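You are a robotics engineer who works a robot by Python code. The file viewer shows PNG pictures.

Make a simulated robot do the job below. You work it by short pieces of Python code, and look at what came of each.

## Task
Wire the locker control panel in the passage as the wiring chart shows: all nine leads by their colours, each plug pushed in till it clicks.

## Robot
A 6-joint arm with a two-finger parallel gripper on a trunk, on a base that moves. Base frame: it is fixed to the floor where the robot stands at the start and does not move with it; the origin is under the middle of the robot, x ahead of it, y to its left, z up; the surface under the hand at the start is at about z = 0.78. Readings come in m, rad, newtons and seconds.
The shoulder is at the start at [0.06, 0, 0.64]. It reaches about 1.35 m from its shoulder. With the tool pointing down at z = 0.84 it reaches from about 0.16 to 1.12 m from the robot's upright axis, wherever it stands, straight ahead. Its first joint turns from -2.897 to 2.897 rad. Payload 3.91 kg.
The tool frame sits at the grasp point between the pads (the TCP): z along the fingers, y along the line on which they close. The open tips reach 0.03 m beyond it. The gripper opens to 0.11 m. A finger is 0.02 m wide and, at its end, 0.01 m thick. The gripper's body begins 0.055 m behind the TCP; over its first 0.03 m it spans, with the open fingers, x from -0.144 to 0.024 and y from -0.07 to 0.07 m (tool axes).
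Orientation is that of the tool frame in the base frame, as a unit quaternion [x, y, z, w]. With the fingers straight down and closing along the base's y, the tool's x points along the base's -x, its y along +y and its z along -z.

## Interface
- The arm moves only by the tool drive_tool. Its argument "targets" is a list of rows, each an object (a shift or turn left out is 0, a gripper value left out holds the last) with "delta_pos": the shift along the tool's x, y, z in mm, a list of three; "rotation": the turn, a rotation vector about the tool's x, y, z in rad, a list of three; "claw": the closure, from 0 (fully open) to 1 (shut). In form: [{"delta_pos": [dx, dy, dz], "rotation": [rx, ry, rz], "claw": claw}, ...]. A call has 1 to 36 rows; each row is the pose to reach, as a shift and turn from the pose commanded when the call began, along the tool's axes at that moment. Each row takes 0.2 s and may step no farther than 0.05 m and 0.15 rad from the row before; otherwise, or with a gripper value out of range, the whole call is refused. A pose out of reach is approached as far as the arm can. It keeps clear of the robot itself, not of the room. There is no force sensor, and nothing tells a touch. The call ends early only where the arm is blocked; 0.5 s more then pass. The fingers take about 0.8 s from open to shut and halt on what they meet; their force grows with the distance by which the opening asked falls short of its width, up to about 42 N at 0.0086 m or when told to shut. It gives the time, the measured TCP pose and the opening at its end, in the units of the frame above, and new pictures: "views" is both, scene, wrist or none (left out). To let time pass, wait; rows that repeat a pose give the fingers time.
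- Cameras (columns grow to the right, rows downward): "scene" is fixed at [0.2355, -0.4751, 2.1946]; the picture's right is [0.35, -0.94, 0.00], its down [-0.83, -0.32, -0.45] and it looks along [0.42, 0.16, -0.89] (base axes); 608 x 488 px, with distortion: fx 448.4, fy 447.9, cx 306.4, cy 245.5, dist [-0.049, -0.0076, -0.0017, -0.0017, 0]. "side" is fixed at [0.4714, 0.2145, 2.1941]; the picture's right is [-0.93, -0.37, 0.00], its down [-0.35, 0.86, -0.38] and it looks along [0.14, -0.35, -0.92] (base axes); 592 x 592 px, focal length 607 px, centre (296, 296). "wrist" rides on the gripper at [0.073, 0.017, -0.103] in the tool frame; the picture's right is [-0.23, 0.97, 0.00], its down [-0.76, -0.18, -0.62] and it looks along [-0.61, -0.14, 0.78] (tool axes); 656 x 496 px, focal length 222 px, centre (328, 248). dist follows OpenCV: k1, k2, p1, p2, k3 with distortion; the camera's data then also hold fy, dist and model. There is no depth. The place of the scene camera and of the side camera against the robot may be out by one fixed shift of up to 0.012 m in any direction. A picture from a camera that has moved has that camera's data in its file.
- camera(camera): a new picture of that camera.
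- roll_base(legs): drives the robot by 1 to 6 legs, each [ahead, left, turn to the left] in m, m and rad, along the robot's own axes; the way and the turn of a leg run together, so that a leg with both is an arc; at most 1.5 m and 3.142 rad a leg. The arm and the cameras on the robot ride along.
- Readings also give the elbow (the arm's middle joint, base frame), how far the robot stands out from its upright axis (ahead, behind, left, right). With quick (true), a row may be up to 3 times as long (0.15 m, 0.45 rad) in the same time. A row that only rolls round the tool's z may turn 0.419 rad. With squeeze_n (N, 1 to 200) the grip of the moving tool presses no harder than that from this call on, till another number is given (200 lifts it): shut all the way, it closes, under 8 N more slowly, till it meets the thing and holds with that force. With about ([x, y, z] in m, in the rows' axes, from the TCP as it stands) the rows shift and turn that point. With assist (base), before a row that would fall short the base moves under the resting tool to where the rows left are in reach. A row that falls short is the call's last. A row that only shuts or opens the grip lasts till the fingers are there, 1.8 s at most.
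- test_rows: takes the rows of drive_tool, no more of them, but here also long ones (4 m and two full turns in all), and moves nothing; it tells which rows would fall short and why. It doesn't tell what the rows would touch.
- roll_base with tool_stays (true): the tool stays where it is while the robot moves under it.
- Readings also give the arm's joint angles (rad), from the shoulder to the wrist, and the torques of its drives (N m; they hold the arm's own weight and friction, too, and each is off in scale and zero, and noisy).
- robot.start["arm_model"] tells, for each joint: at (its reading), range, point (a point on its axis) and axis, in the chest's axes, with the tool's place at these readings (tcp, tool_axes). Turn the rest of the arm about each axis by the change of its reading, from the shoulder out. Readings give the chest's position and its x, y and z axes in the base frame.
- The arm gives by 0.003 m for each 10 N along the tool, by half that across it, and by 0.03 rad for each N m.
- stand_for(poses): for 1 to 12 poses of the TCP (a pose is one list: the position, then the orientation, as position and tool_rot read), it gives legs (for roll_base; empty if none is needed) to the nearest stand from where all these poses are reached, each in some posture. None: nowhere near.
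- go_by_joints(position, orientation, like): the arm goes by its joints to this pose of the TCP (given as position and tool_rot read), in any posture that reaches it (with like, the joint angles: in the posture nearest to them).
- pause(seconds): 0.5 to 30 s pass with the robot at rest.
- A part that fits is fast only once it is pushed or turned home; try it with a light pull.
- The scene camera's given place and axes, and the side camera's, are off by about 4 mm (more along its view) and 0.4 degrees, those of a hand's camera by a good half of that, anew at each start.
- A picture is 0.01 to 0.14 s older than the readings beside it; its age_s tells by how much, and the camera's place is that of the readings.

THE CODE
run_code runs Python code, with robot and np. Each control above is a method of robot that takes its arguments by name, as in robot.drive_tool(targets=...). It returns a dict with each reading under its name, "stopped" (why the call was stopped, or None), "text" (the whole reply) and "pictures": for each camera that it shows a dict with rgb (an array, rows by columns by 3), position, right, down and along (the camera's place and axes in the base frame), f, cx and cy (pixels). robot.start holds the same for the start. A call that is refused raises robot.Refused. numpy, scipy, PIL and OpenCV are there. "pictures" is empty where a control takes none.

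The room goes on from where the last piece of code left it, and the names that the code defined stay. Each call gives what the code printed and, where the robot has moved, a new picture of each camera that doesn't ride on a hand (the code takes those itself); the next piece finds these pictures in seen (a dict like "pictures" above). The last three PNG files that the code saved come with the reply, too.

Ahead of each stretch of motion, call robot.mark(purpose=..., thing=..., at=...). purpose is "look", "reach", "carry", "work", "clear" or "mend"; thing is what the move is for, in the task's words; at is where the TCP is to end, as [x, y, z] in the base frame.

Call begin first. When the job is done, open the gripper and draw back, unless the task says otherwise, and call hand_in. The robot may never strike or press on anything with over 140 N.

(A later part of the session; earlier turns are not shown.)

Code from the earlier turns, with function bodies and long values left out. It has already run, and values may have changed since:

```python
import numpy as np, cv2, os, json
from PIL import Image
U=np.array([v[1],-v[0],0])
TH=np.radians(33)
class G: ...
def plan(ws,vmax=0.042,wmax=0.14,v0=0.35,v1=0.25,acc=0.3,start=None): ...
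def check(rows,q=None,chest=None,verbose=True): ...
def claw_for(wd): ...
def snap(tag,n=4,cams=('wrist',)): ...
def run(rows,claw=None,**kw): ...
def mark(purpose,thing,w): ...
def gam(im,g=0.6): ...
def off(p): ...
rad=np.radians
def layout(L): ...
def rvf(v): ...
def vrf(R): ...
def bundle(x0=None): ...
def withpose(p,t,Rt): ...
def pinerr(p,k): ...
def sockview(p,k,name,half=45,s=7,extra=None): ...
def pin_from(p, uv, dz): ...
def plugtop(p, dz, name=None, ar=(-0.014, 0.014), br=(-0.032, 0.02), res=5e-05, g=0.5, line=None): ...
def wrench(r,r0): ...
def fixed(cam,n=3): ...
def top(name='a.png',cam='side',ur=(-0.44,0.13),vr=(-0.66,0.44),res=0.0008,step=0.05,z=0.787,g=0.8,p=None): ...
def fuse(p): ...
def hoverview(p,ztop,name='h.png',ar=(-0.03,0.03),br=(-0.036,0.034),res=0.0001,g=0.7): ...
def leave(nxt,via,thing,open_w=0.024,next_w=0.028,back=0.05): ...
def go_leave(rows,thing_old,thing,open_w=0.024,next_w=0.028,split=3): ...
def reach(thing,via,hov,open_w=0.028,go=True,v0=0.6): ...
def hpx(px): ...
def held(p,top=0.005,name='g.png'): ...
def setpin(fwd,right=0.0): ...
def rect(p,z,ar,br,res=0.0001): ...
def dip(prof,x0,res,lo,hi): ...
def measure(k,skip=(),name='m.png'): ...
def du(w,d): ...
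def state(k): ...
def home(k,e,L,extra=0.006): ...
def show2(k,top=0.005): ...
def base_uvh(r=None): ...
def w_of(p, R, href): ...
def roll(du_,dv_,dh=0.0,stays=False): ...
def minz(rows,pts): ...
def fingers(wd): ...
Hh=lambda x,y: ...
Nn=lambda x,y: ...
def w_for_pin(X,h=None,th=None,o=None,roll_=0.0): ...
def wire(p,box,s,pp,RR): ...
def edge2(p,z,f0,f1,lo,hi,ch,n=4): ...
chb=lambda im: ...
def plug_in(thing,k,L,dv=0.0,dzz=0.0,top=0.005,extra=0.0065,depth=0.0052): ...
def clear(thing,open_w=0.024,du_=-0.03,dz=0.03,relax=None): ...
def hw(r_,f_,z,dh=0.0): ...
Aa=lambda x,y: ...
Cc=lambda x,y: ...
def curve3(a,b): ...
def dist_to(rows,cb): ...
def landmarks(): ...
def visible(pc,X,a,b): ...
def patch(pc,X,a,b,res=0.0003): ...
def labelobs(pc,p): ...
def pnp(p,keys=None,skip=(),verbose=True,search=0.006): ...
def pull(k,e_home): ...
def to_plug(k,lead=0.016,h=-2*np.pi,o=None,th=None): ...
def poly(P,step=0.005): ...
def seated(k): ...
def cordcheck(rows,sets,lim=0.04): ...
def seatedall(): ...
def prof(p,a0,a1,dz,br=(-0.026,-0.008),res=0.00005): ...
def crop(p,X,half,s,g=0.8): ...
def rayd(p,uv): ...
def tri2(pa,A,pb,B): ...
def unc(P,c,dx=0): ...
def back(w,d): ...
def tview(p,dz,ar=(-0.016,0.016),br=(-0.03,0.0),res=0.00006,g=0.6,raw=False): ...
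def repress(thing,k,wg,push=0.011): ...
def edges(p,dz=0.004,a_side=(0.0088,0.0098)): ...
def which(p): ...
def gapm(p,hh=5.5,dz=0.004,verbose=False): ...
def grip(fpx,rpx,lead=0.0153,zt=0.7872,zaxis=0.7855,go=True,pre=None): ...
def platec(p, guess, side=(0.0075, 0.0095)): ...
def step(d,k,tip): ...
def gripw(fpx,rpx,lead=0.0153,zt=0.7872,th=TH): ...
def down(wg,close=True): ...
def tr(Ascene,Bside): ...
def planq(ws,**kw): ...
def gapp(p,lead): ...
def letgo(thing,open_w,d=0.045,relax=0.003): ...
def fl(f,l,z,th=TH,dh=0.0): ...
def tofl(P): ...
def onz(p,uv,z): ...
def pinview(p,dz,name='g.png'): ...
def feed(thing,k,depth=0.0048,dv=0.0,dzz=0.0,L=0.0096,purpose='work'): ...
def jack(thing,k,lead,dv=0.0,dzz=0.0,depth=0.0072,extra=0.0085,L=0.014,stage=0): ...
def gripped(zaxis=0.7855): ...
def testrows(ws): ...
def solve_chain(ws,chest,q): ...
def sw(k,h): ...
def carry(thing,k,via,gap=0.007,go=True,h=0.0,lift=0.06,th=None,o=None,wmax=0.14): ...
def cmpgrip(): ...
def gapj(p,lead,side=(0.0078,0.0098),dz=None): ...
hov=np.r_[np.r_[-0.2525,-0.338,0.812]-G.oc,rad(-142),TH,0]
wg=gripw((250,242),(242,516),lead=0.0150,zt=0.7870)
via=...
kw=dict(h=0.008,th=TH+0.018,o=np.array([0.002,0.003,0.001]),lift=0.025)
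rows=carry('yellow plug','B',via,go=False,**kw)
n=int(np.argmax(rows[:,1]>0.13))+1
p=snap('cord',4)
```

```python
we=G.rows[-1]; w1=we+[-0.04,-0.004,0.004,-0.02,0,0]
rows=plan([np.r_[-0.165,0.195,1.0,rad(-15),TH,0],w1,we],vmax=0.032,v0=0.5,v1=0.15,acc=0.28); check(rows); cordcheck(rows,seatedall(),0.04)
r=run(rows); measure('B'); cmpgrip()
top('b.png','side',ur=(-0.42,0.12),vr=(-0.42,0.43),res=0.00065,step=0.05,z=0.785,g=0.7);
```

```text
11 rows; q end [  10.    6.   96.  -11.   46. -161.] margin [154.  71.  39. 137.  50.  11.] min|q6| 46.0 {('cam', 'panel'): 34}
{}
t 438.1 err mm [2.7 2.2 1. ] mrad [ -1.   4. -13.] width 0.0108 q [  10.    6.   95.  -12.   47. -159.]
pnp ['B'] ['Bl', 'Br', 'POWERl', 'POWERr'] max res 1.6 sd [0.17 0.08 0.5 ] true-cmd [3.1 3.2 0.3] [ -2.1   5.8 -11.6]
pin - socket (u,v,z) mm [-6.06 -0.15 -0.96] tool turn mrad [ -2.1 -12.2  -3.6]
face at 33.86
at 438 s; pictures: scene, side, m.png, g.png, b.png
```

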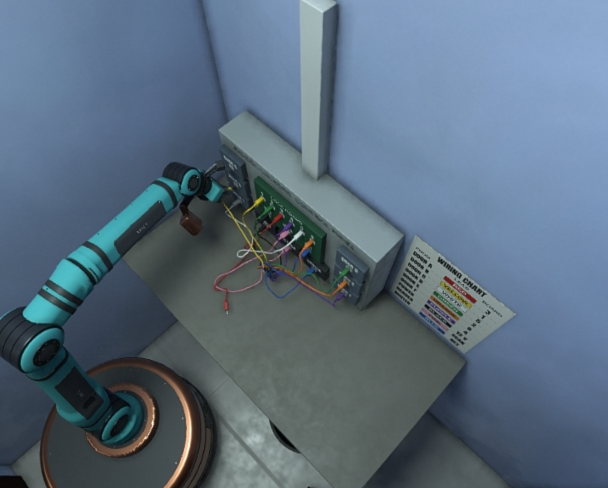

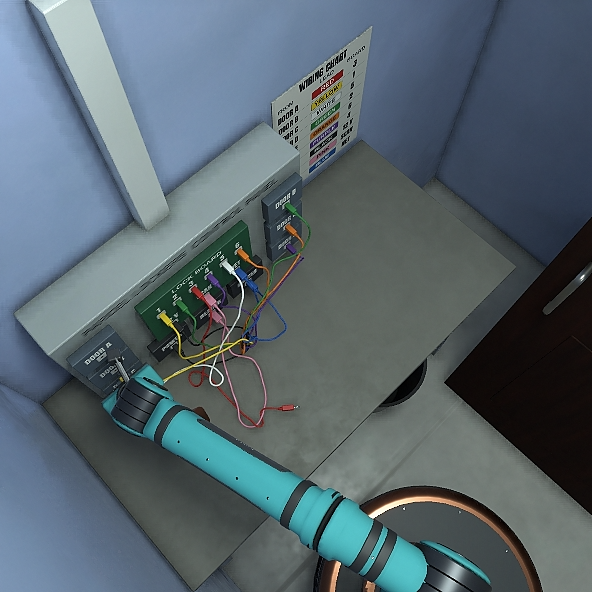

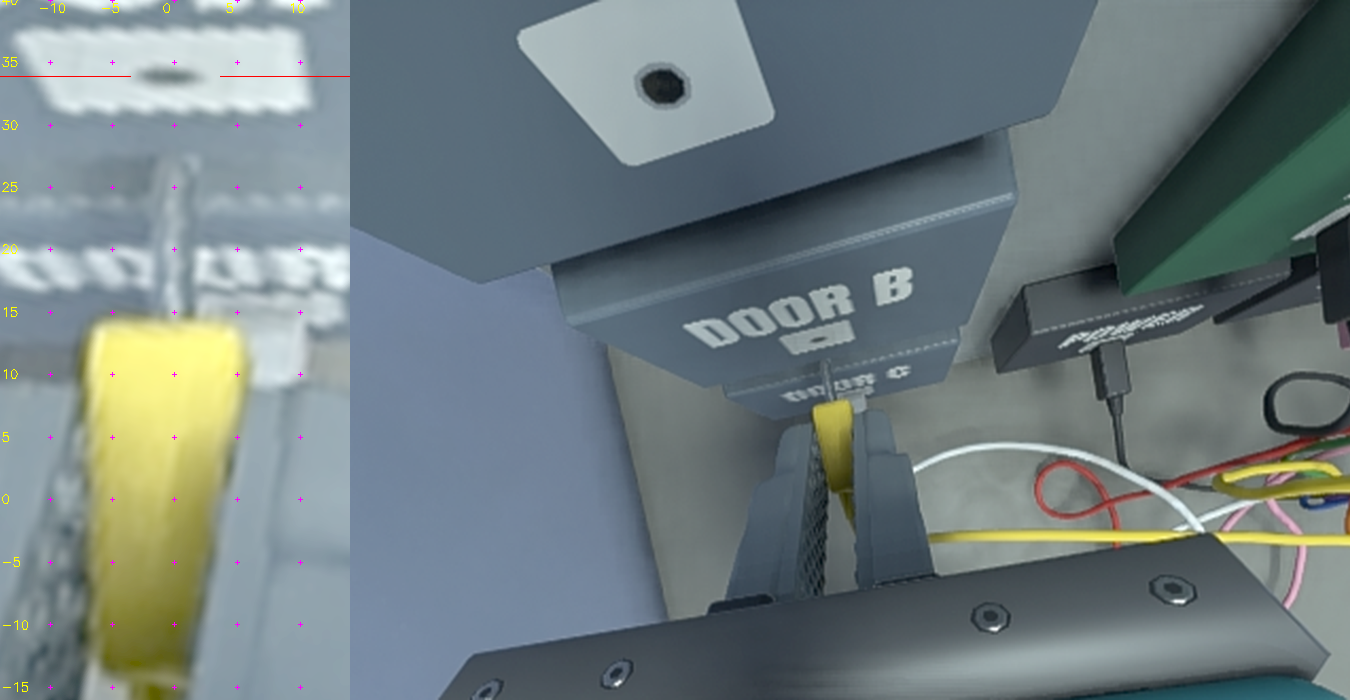

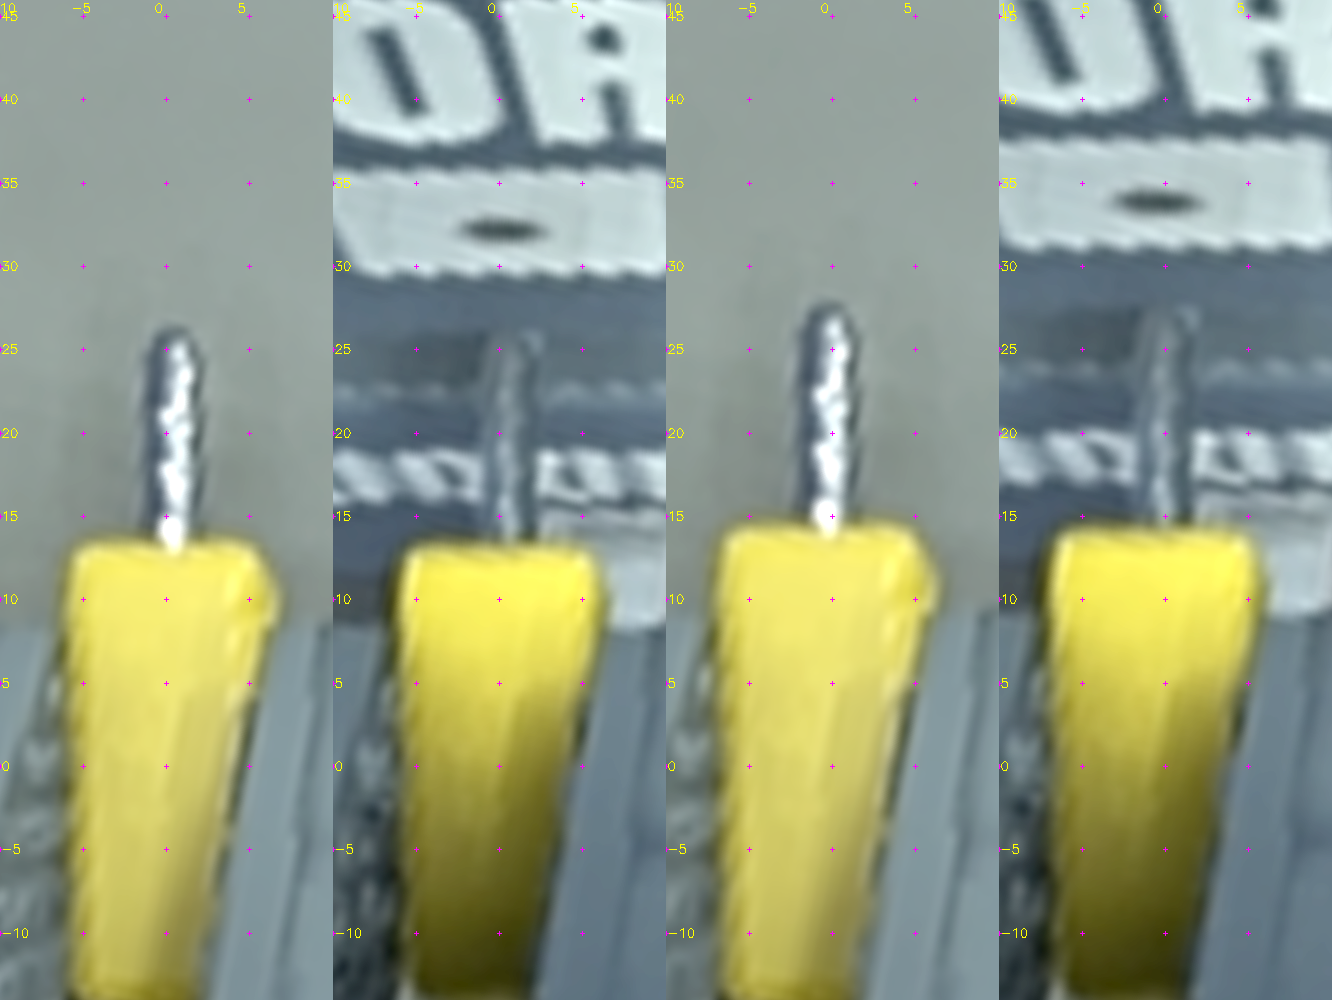

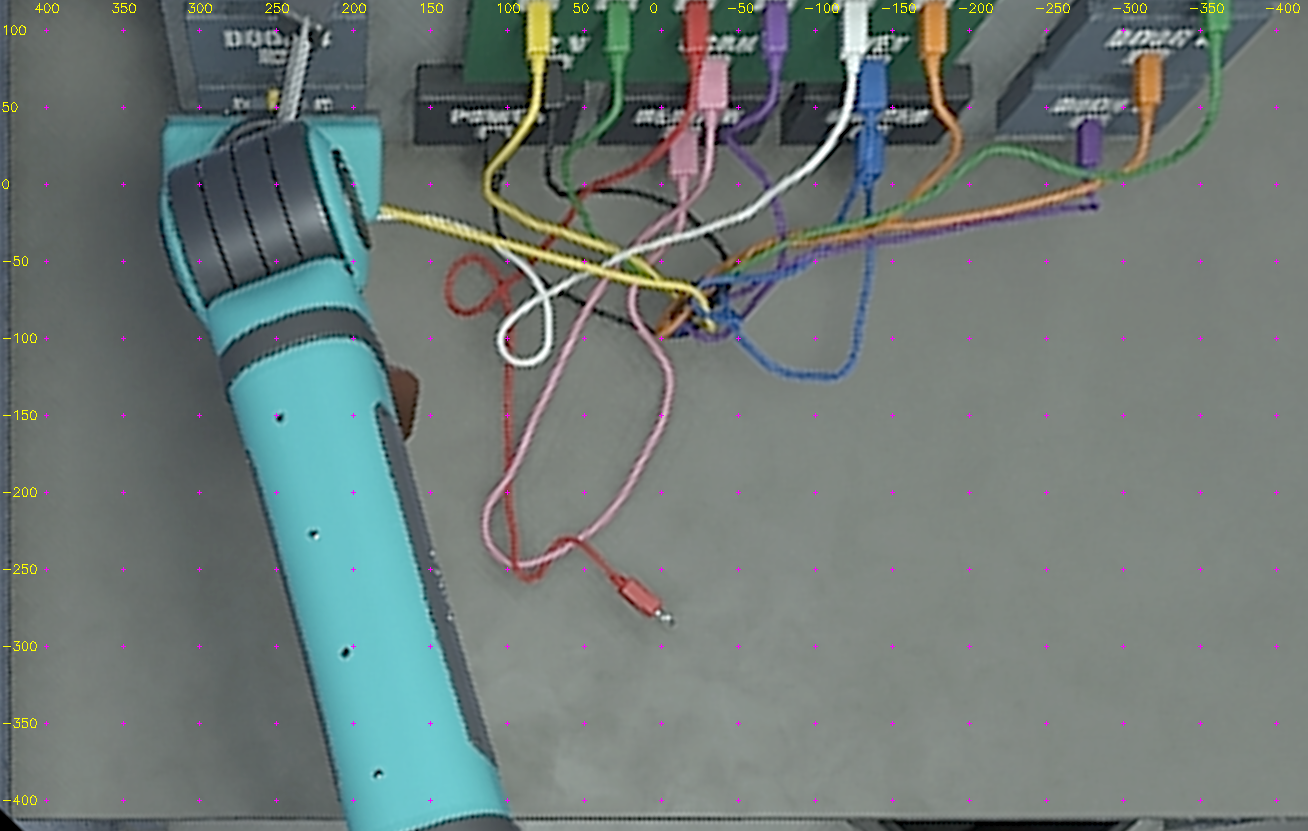

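```python
setpin(27.6,-0.05); G.e=pinerr(G.vm,'B')
ok=jack('yellow plug','B',13.4,depth=0.0078,extra=0.0095,dzz=-0.0003)
```

```text
pin - socket (u,v,z) mm [-6.26 -0.3  -0.97] tool turn mrad [ -2.1 -12.2  -3.6]
t 439.5 err mm [-1.   4.4 -1. ] mrad [ -3.  12. -13.] width 0.0108 q [  10.    7.   94.  -11.   47. -160.]
no plates
pin - socket (u,v,z) mm [ 4.51 -0.   -0.28] tool turn mrad [-2.9 -3.1 -5.3]
   force [-4.5  0.3 -2.1] []
t 441.0 err mm [-6.4  2.4 -0.4] mrad [ -6.  22. -11.] width 0.0108 q [  11.    8.   92.  -11.   48. -161.]
no plates
no landmarks
pin - socket (u,v,z) mm [13.04 -0.32 -0.77] tool turn mrad [-5.   8.6 -1.2]
   force [-24.2  -1.5  -5.1] []
   gap 0.44 13.12 11.15 14.27 3.05
t 441.6 err mm [2.3 3.2 0.3] mrad [ -4.  -3. -12.] width 0.0108 q [  11.    8.   93.  -11.   47. -160.]
no plates
no landmarks
pin - socket (u,v,z) mm [13.19 -0.73  0.01] tool turn mrad [ -3.1 -16.9  -1.3]
   force [3.5 1.3 2.4] []
   gap 0.49 13.39 11.09 14.7 3.55
holds
at 442 s; pictures: scene, side, m.png
```

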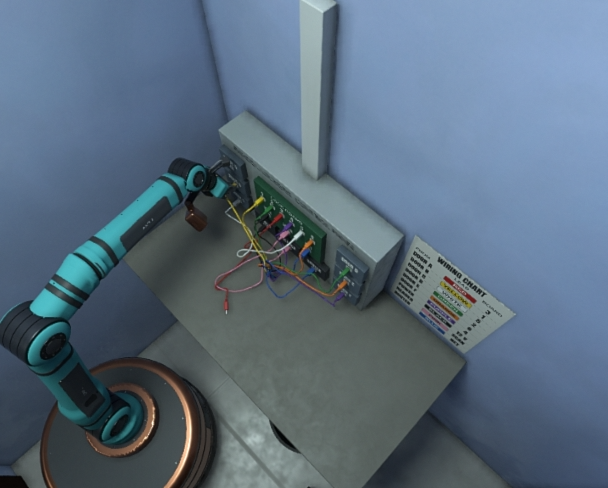

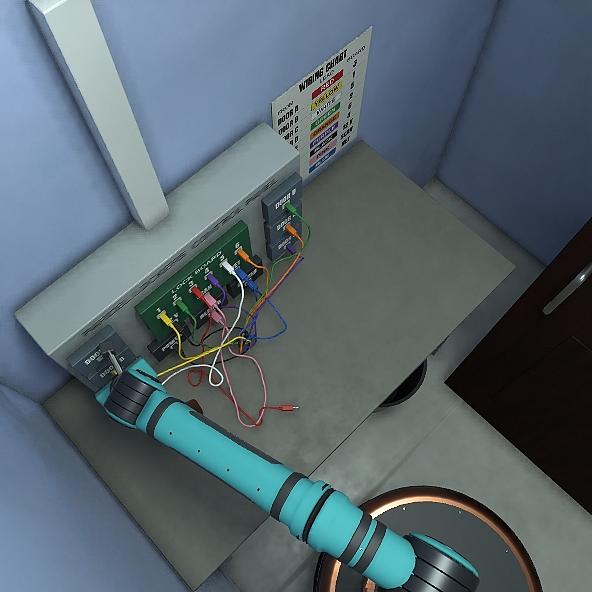

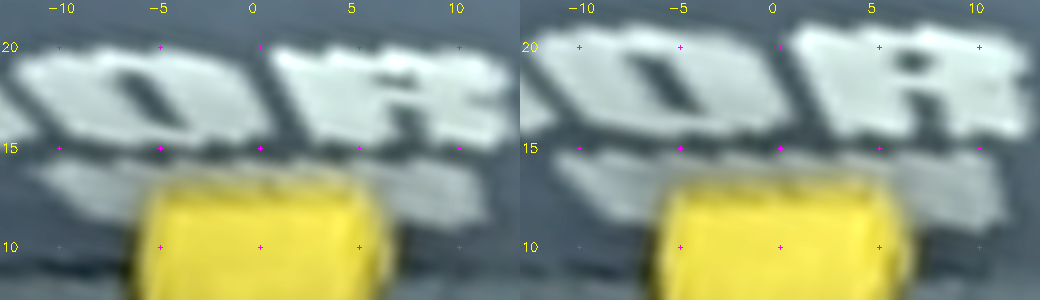

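```python
G.done.add('B')
clear('yellow plug',open_w=0.022,du_=-0.04,dz=0.045)
wl=np.r_[-0.215,0.125,0.985,rad(-50),TH,0]
rows=plan([np.r_[-0.12,0.21,1.02,rad(-14),TH,0],wl],v0=0.6,v1=0.6); check(rows); cordcheck(rows,seatedall(),0.04)
mark('reach','red plug',np.r_[-0.268,0.013,0.786,rad(-125),TH,0]); r=run(rows,claw=claw_for(0.028))
G.vl=p=snap('look',5); Image.fromarray(gam(p['rgb'],0.7)).resize((1312,992),Image.LANCZOS).save('w.png')
G.fs=fixed('side'); G.fc=fixed('scene')
top('a.png','side',ur=(-0.36,0.10),vr=(-0.2,0.34),res=0.00045,step=0.02,z=0.785,g=0.7,p=G.fs);
top('b.png','scene',ur=(-0.36,0.10),vr=(-0.2,0.34),res=0.00045,step=0.02,z=0.785,g=0.7,p=G.fc);
```

```text
t 443.3 err mm [ 2.8  1.9 -1. ] mrad [ -4.  -3. -12.] width 0.0216 q [  10.    4.   93.  -11.   50. -160.]
8 rows; q end [   8.   -8.  108.  -32.   69. -104.] margin [154.  76.  39. 132.  46.  17.] min|q6| 51.0 {}
{}
t 445.4 err mm [-0.6  8.5  1.3] mrad [-5. -3. -9.] width 0.0276 q [   7.   -8.  107.  -33.   70. -103.]
at 445 s; pictures: scene, side, w.png, a.png, b.png
```

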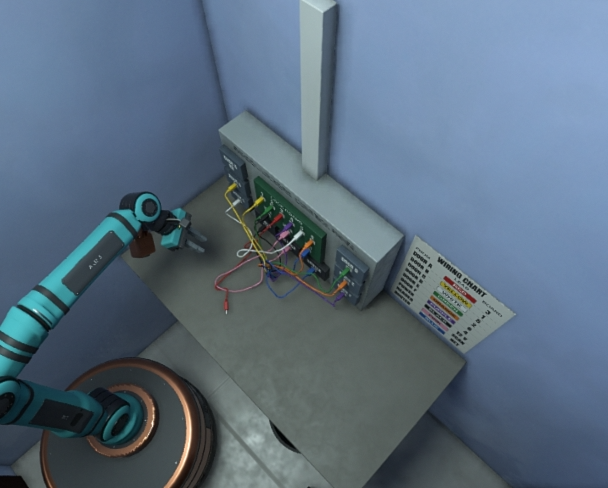

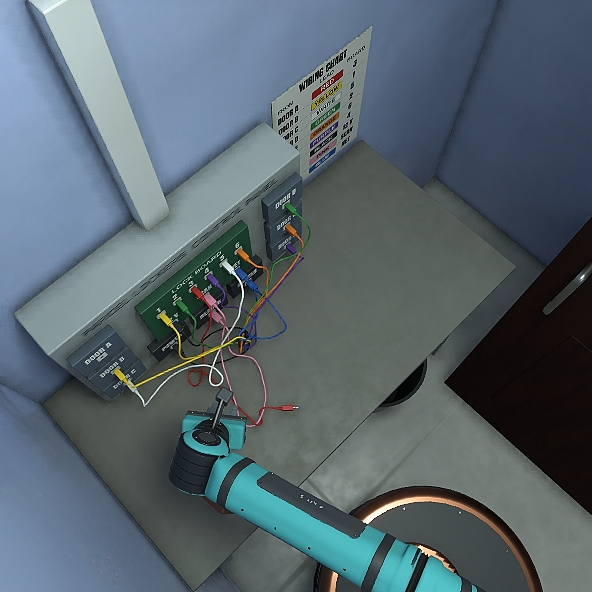

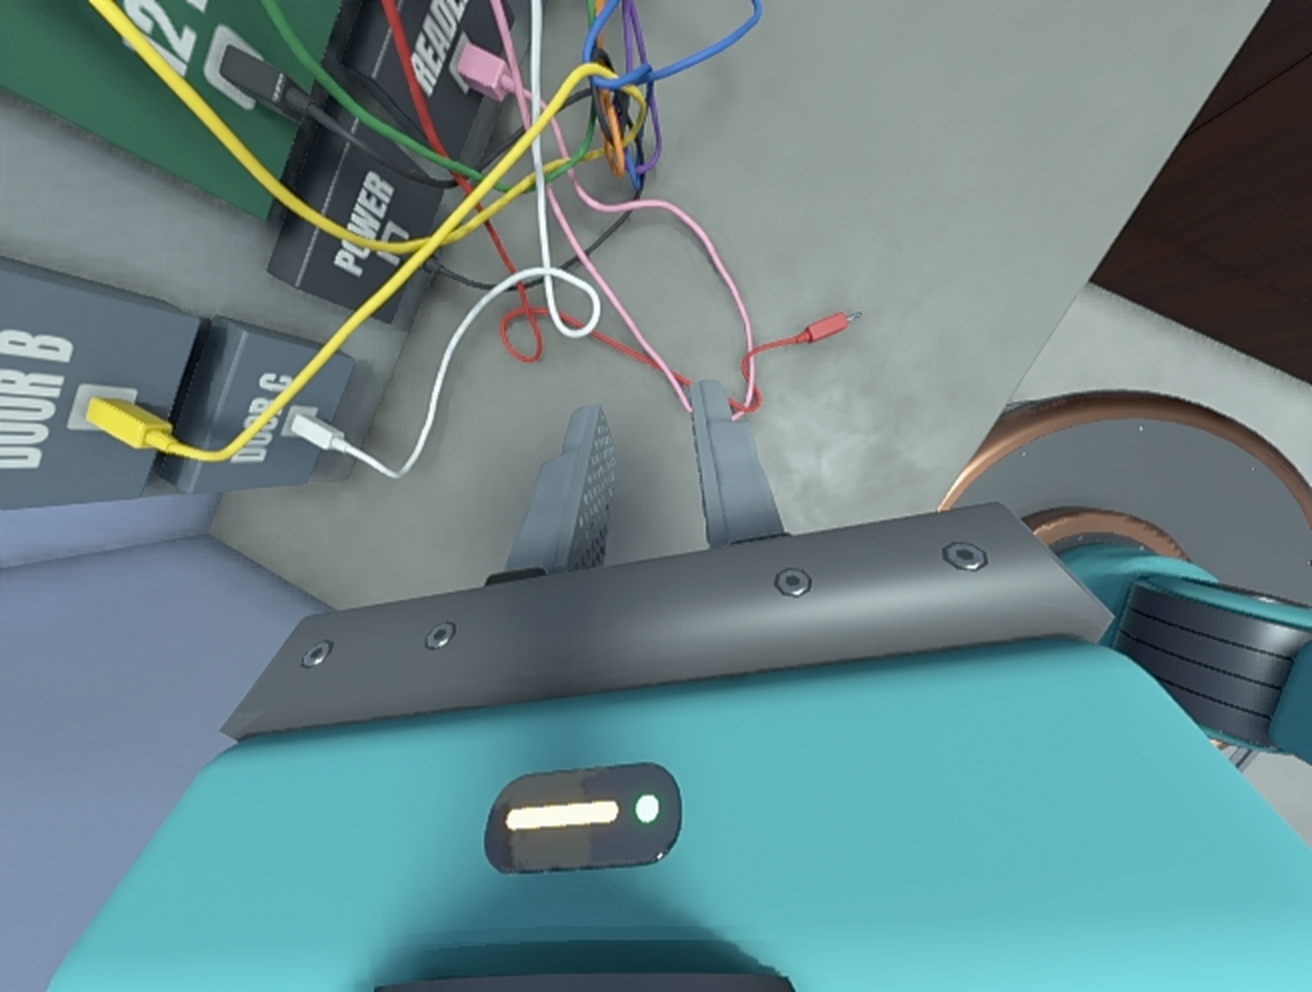

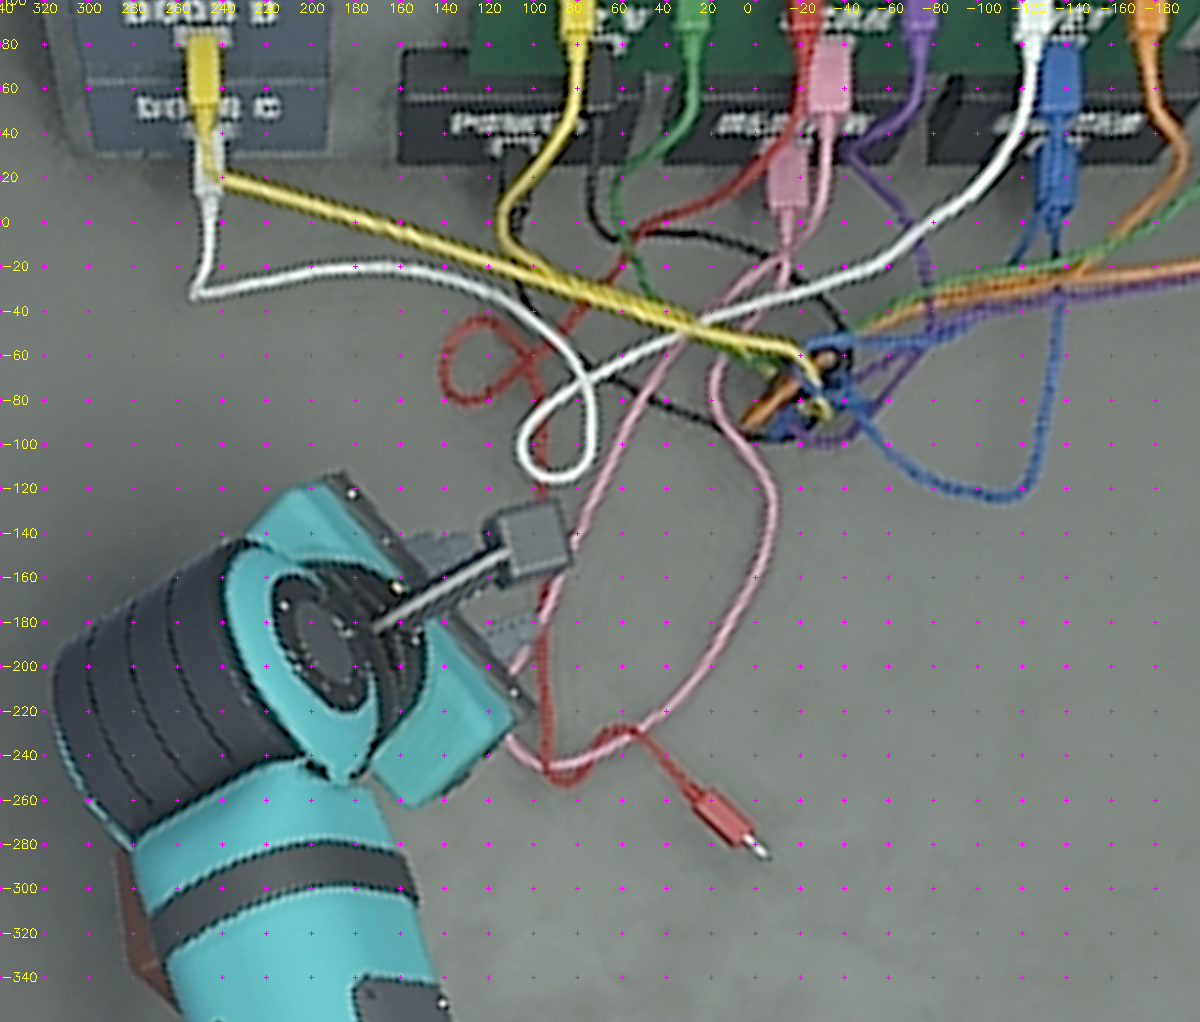

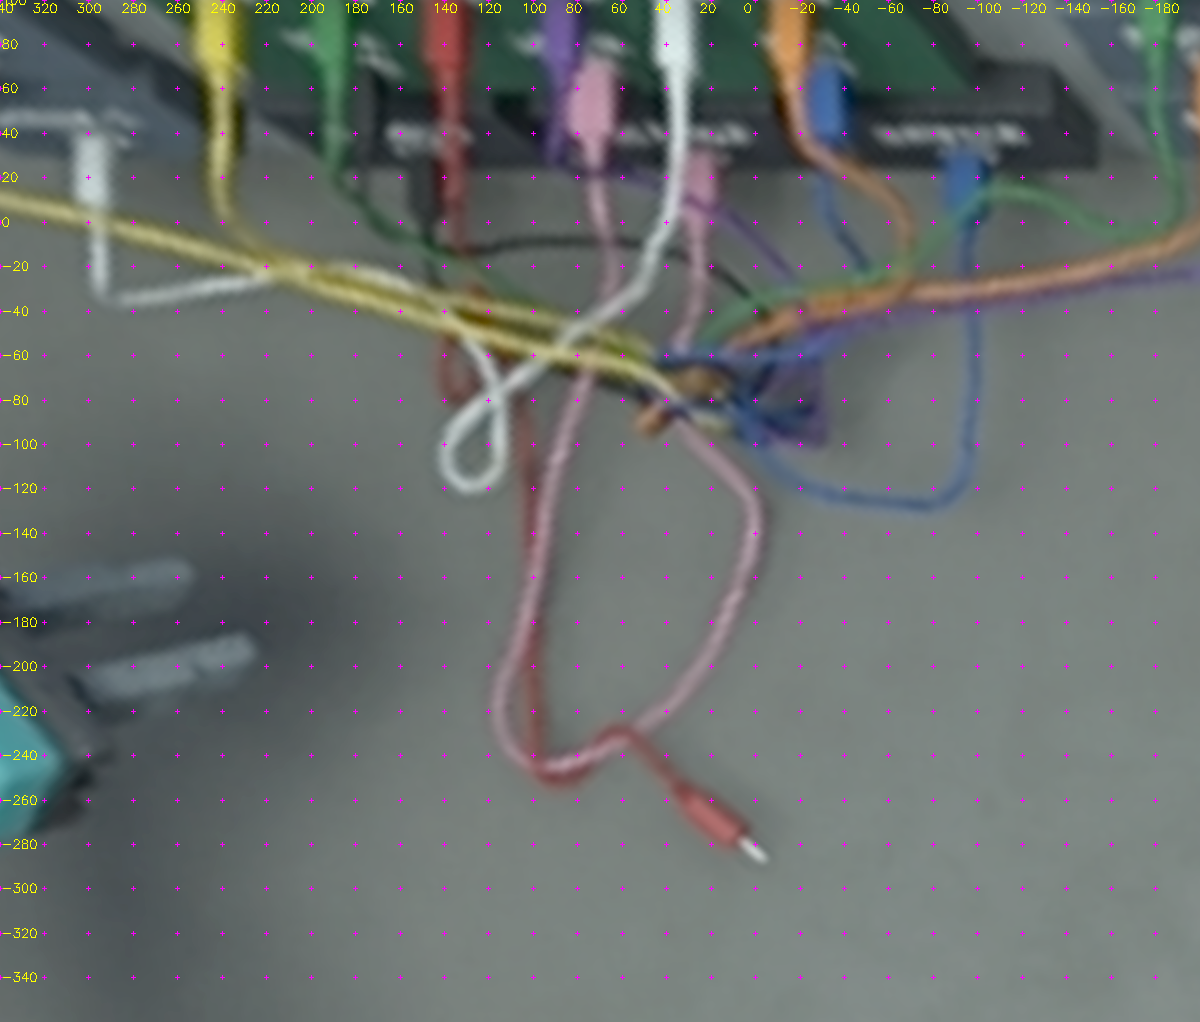

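```python
G.oc=np.array([-0.001,0.0055,0.002])
hov=np.r_[np.r_[-0.2675,0.0145,0.812]-G.oc,rad(-129),TH,0]
via=[np.r_[-0.285,0.05,0.92,rad(-98),TH,0],np.r_[-0.278,0.012,0.845,rad(-124),TH,0]]
rows=reach('red plug',via,hov,go=False); 
sets=seatedall(); sets={k:v for k,v in sets.items() if k in('1','2','3','B','C','POWER','12V')}
sets['white']=poly([[-0.10,0.05,0.89],[-0.125,0.108,0.855],[-0.14,0.09,0.85],[-0.07,0.11,0.85],[-0.045,0.18,0.83]]); sets['yB']=poly([[-0.05,0.243,0.96],[-0.10,0.0,0.89]])
cordcheck(np.vstack([rows,[hov-[0,0,0.026,0,0,0]]]),sets,0.05)
reach('red plug',via,hov,open_w=0.028); hoverview(G.vh,0.791,name='h.png'); print(off(G.vh)*1000)
```

```text
12 rows; q end [ 22.   5. 113. -24.  86. -41.] margin [142.  77.  34. 130.  28.  72.] min|q6| 71.0 {}
{('1', 'wrist'): (31, 12.0), ('white', 'copper'): (42, 11.0), ('white', 'wrist'): (46, 12.0)}
12 rows; q end [ 22.   5. 113. -24.  86. -41.] margin [142.  77.  34. 130.  28.  72.] min|q6| 71.0 {}
t 448.2 err mm [-2.   4.7  3.2] mrad [  0.  -2. -10.] width 0.0276 q [ 21.   5. 113. -23.  86. -40.]
[-0.8856  5.4429  1.9025]
at 448 s; pictures: scene, side, h.png
```

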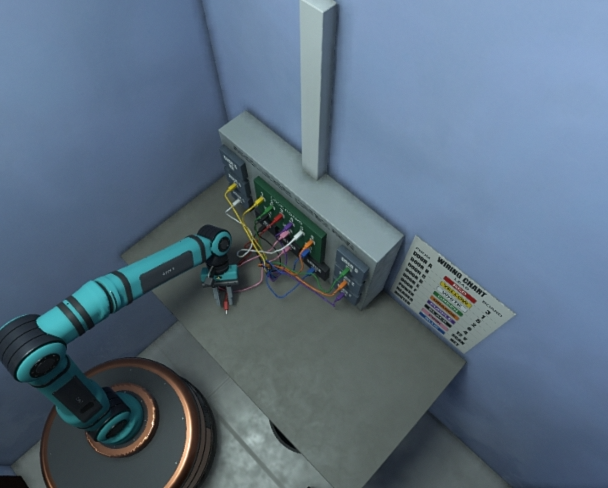

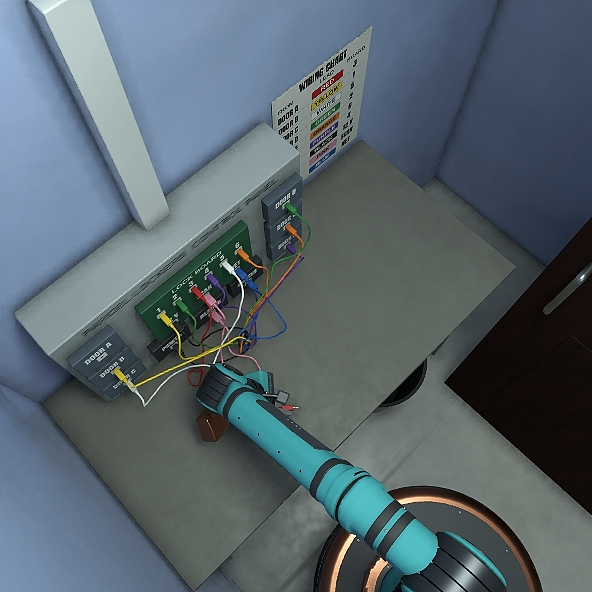

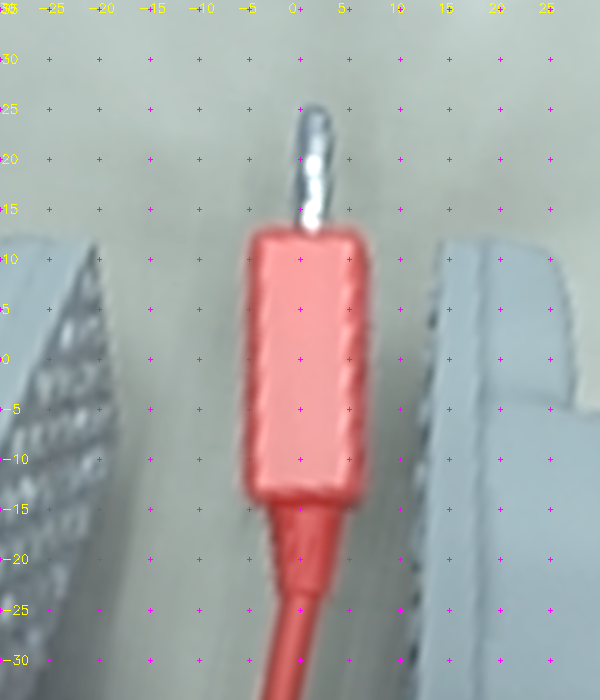

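```python
G.oc=np.array([-0.0015,0.005,0.0022])
wg=gripw((306,229),(300,502),lead=0.0153,zt=0.7868); down(wg); gripped();
```

```text
plug [-0.2765  0.0045  0.791 ] heading -130.3 len 27.3
4 rows; q end [ 22.   7. 114. -23.  84. -39.] margin [142.  90.  33. 140.  30. 132.] min|q6| 84.0 {('copper', 'table'): 17}
t 449.9 err mm [-2.2  6.   1. ] mrad [ 0. -0. -7.] width 0.0107 q [ 21.   6. 114. -23.  84. -38.]
dz -0.96 cam/read z 2.5 1.0
at 450 s; pictures: scene, side, g.png
```

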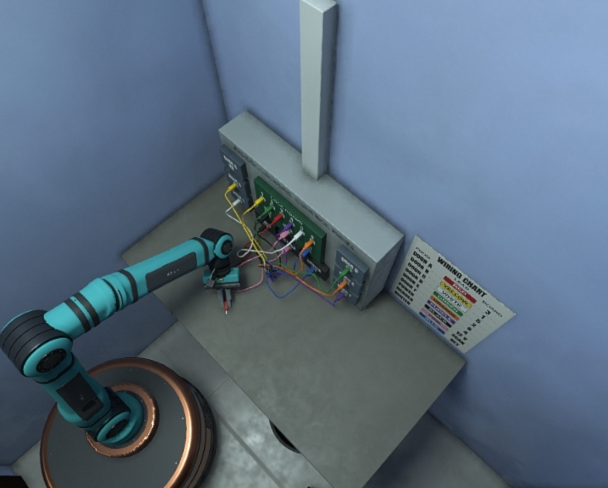

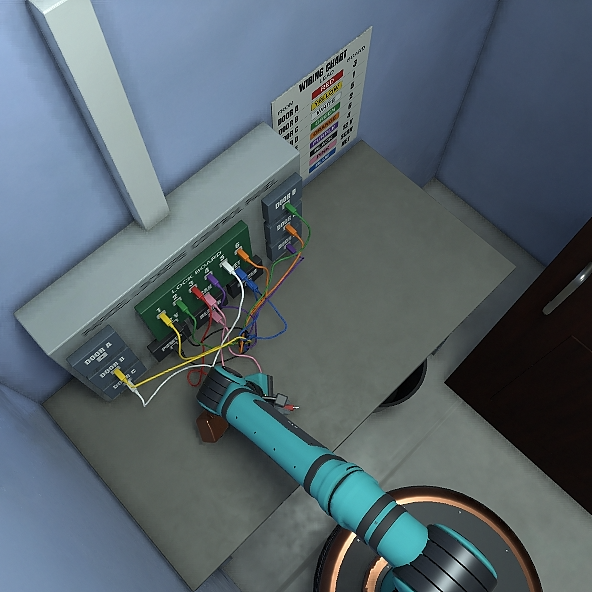

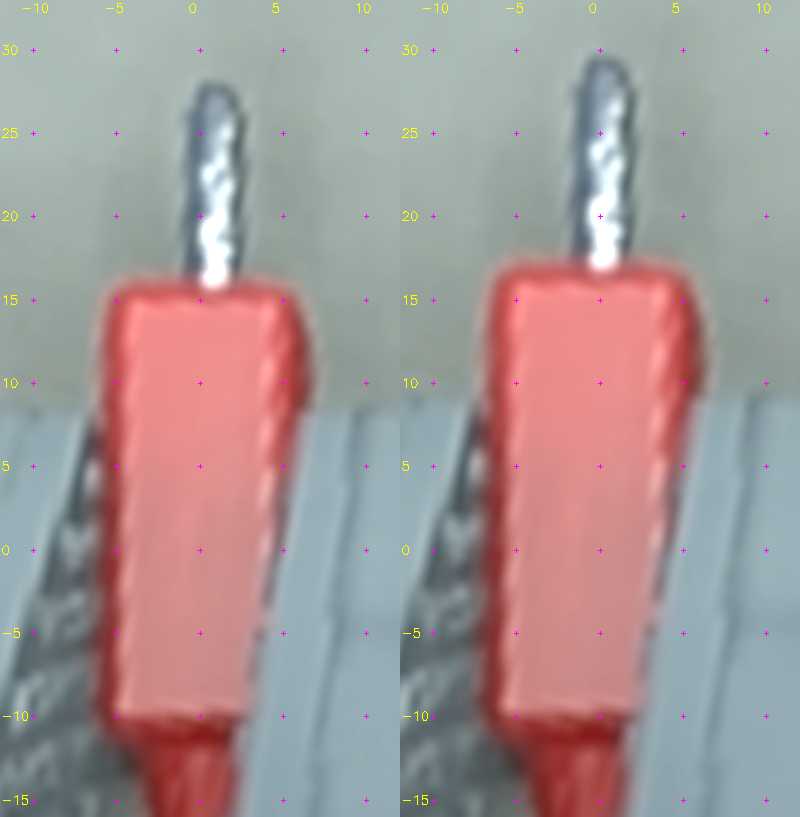

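```python
G.dz0=G.dz; G.dz=G.dz0-0.00105; setpin(30.0,0.15); G.lead=16.1
THA=TH+0.018+0.070
we=w_for_pin(G.S['A']-0.007*U,th=THA,o=np.array([0.0025,0.003,0.001])); we[3]+=0.008; w1=we+[-0.045,-0.004,0.002,-0.02,0,0]
via=[G.w+[-0.006,0.0,0.04,0.06,0,0],np.r_[-0.285,0.06,0.90,rad(-100),TH,0],np.r_[-0.245,0.145,1.0,rad(-52),rad(35),0],np.r_[-0.155,0.22,1.055,rad(-14),rad(37),0],w1,we]
rows=plan(via,v1=0.12,acc=0.28); check(rows); cordcheck(rows,sets,0.05); G.rows=rows
n=int(np.argmax(rows[:,1]>0.16))+1; print(n,rows[n-1])
mark('carry','red plug',we); r=run(rows[:n])
top('a.png','side',ur=(-0.36,0.10),vr=(-0.3,0.34),res=0.0005,step=0.02,z=0.785,g=0.7);
top('b.png','scene',ur=(-0.36,0.10),vr=(-0.25,0.43),res=0.0005,step=0.02,z=0.785,g=0.7);
p=snap('cord',4); Image.fromarray(gam(p['rgb'],0.7)).resize((1312,992),Image.LANCZOS).save('w.png')
```

```text
21 rows; q end [  10.    4.   89.  -11.   50. -161.] margin [142.  75.  33. 129.  29.  11.] min|q6| 50.0 {('copper', 'table'): 31}
{('1', 'wrist'): (35, 0.0), ('white', 'copper'): (46, 0.0)}
13 [-0.2139  0.1703  1.018  -0.6852  0.6227  0.    ]
t 453.1 err mm [1.6 5.  1.4] mrad [ -2.  -1. -15.] width 0.0107 q [   3.   -9.  106.  -34.   68. -109.]
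at 453 s; pictures: scene, side, a.png, b.png, w.png
```

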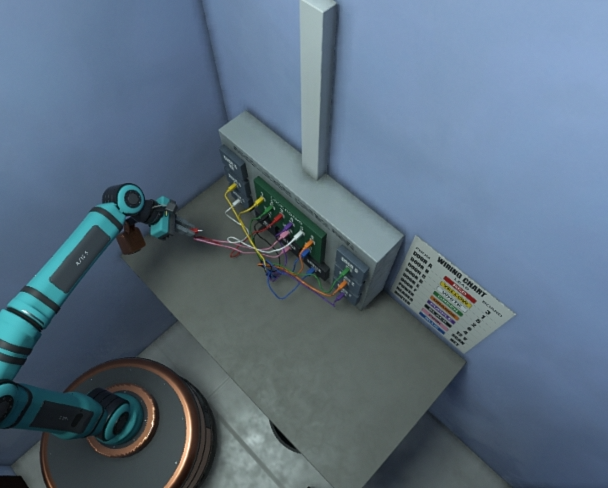

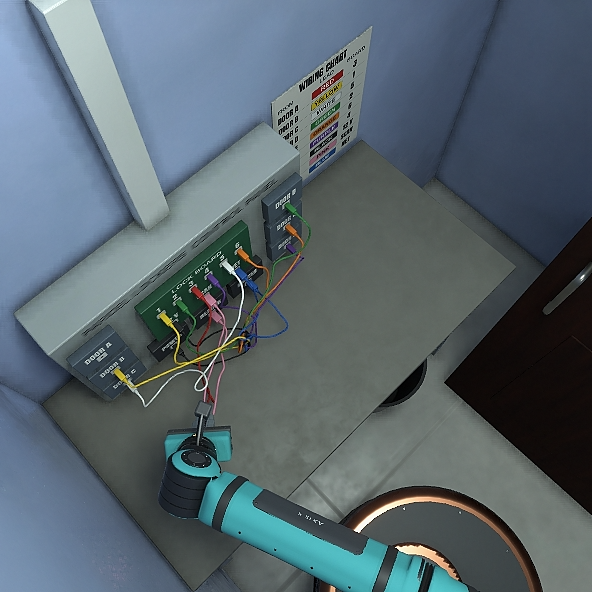

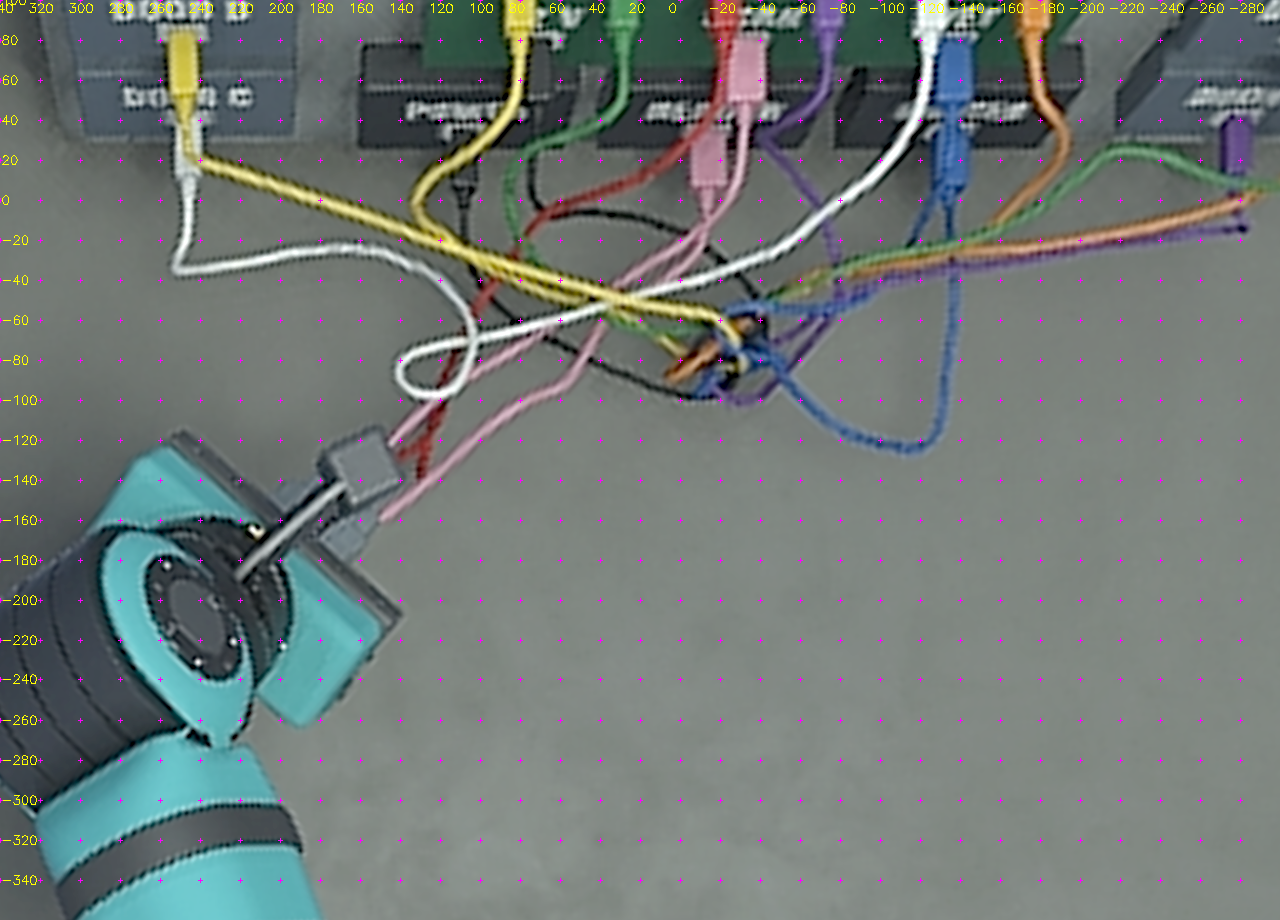

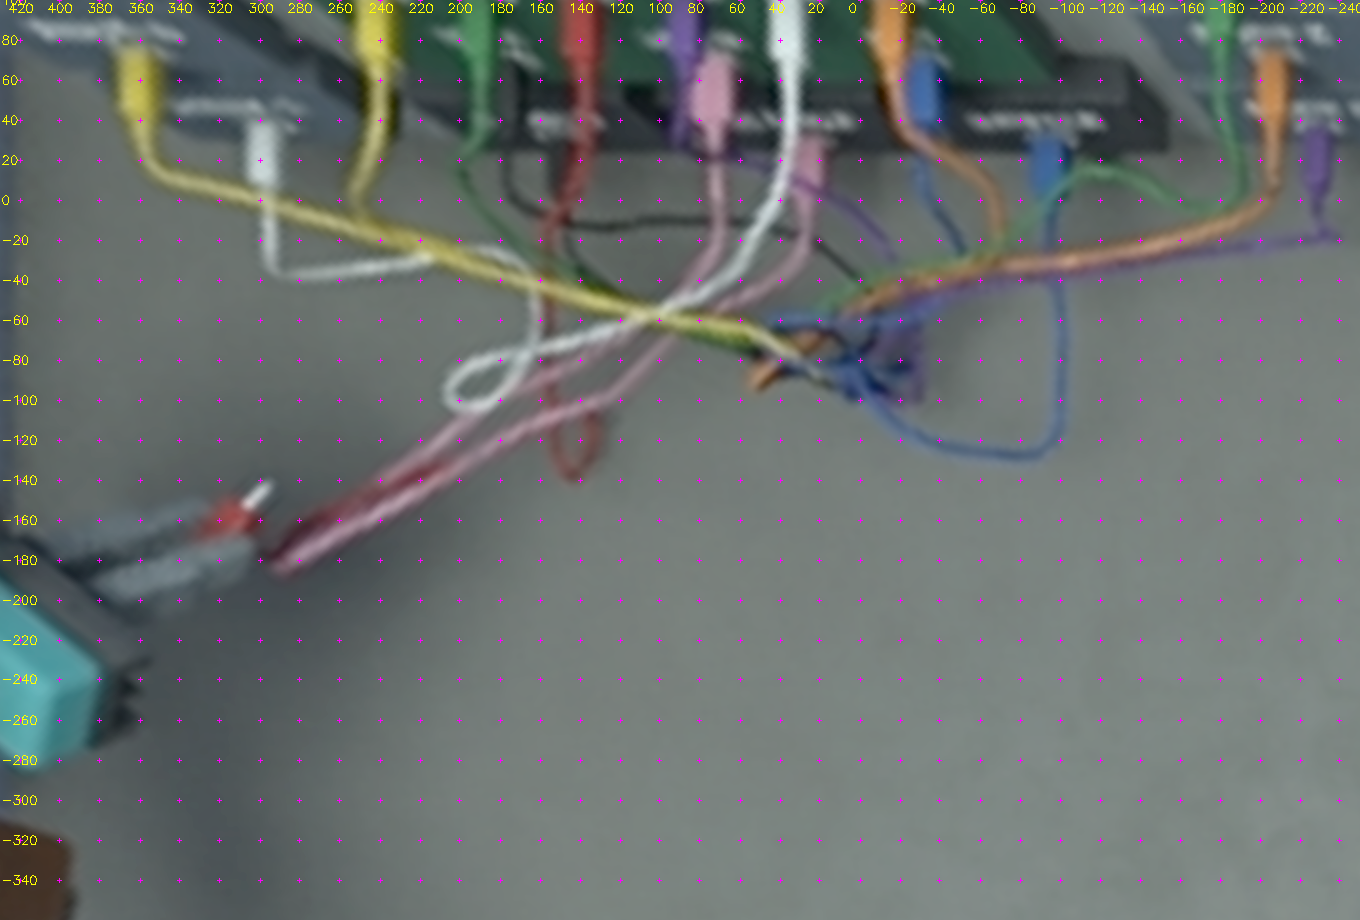

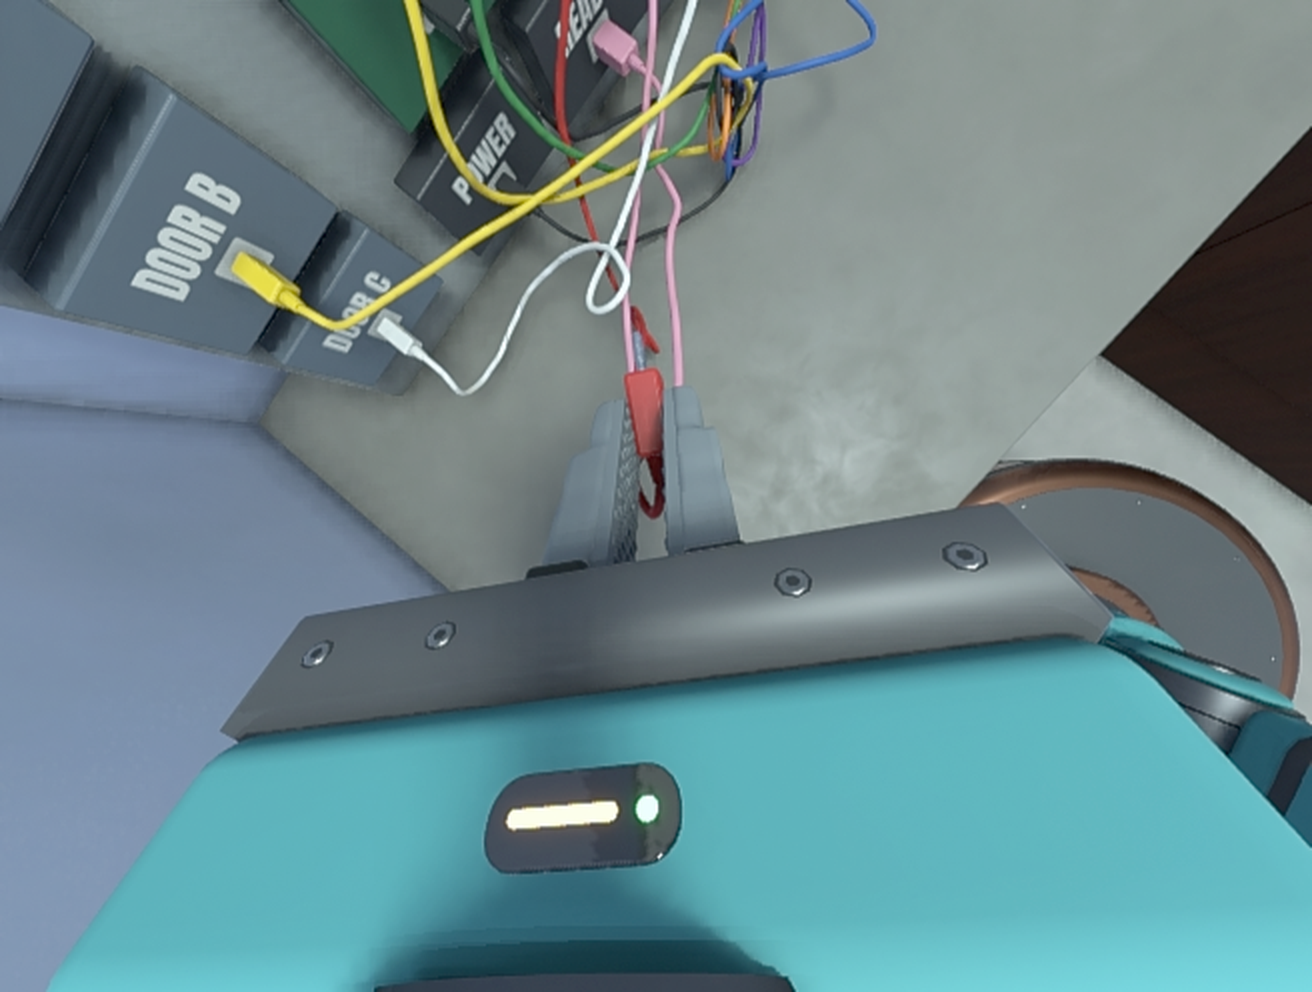

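```python
we=G.rows[-1]; w1=we+[-0.04,-0.006,0.0,-0.03,0,0]
rows=plan([np.r_[-0.145,0.205,1.045,rad(-17),rad(37),0],w1,we],vmax=0.03,v0=0.5,v1=0.16,acc=0.28); check(rows); cordcheck(rows,sets,0.04)
r=run(rows); measure('A'); cmpgrip()
top('b.png','scene',ur=(-0.26,0.14),vr=(-0.25,0.43),res=0.0005,step=0.02,z=0.785,g=0.7);
```

```text
9 rows; q end [  10.    4.   89.  -11.   50. -161.] margin [154.  76.  42. 132.  50.  11.] min|q6| 50.0 {}
{}
t 455.2 err mm [-0.4  3.1 -1.8] mrad [  2.   4. -10.] width 0.0107 q [  10.    4.   89.  -12.   50. -160.]
pnp ['A'] ['1t'] max res 0.1 sd [0.18 0.1  0.37] true-cmd [ 0.4  3.5 -2.1] [ 4.   4.8 -9.9]
pin - socket (u,v,z) mm [-9.21  0.39 -3.35] tool turn mrad [  4.  -83.3  -2.1]
face at 39.24
at 455 s; pictures: scene, side, m.png, g.png, b.png
```

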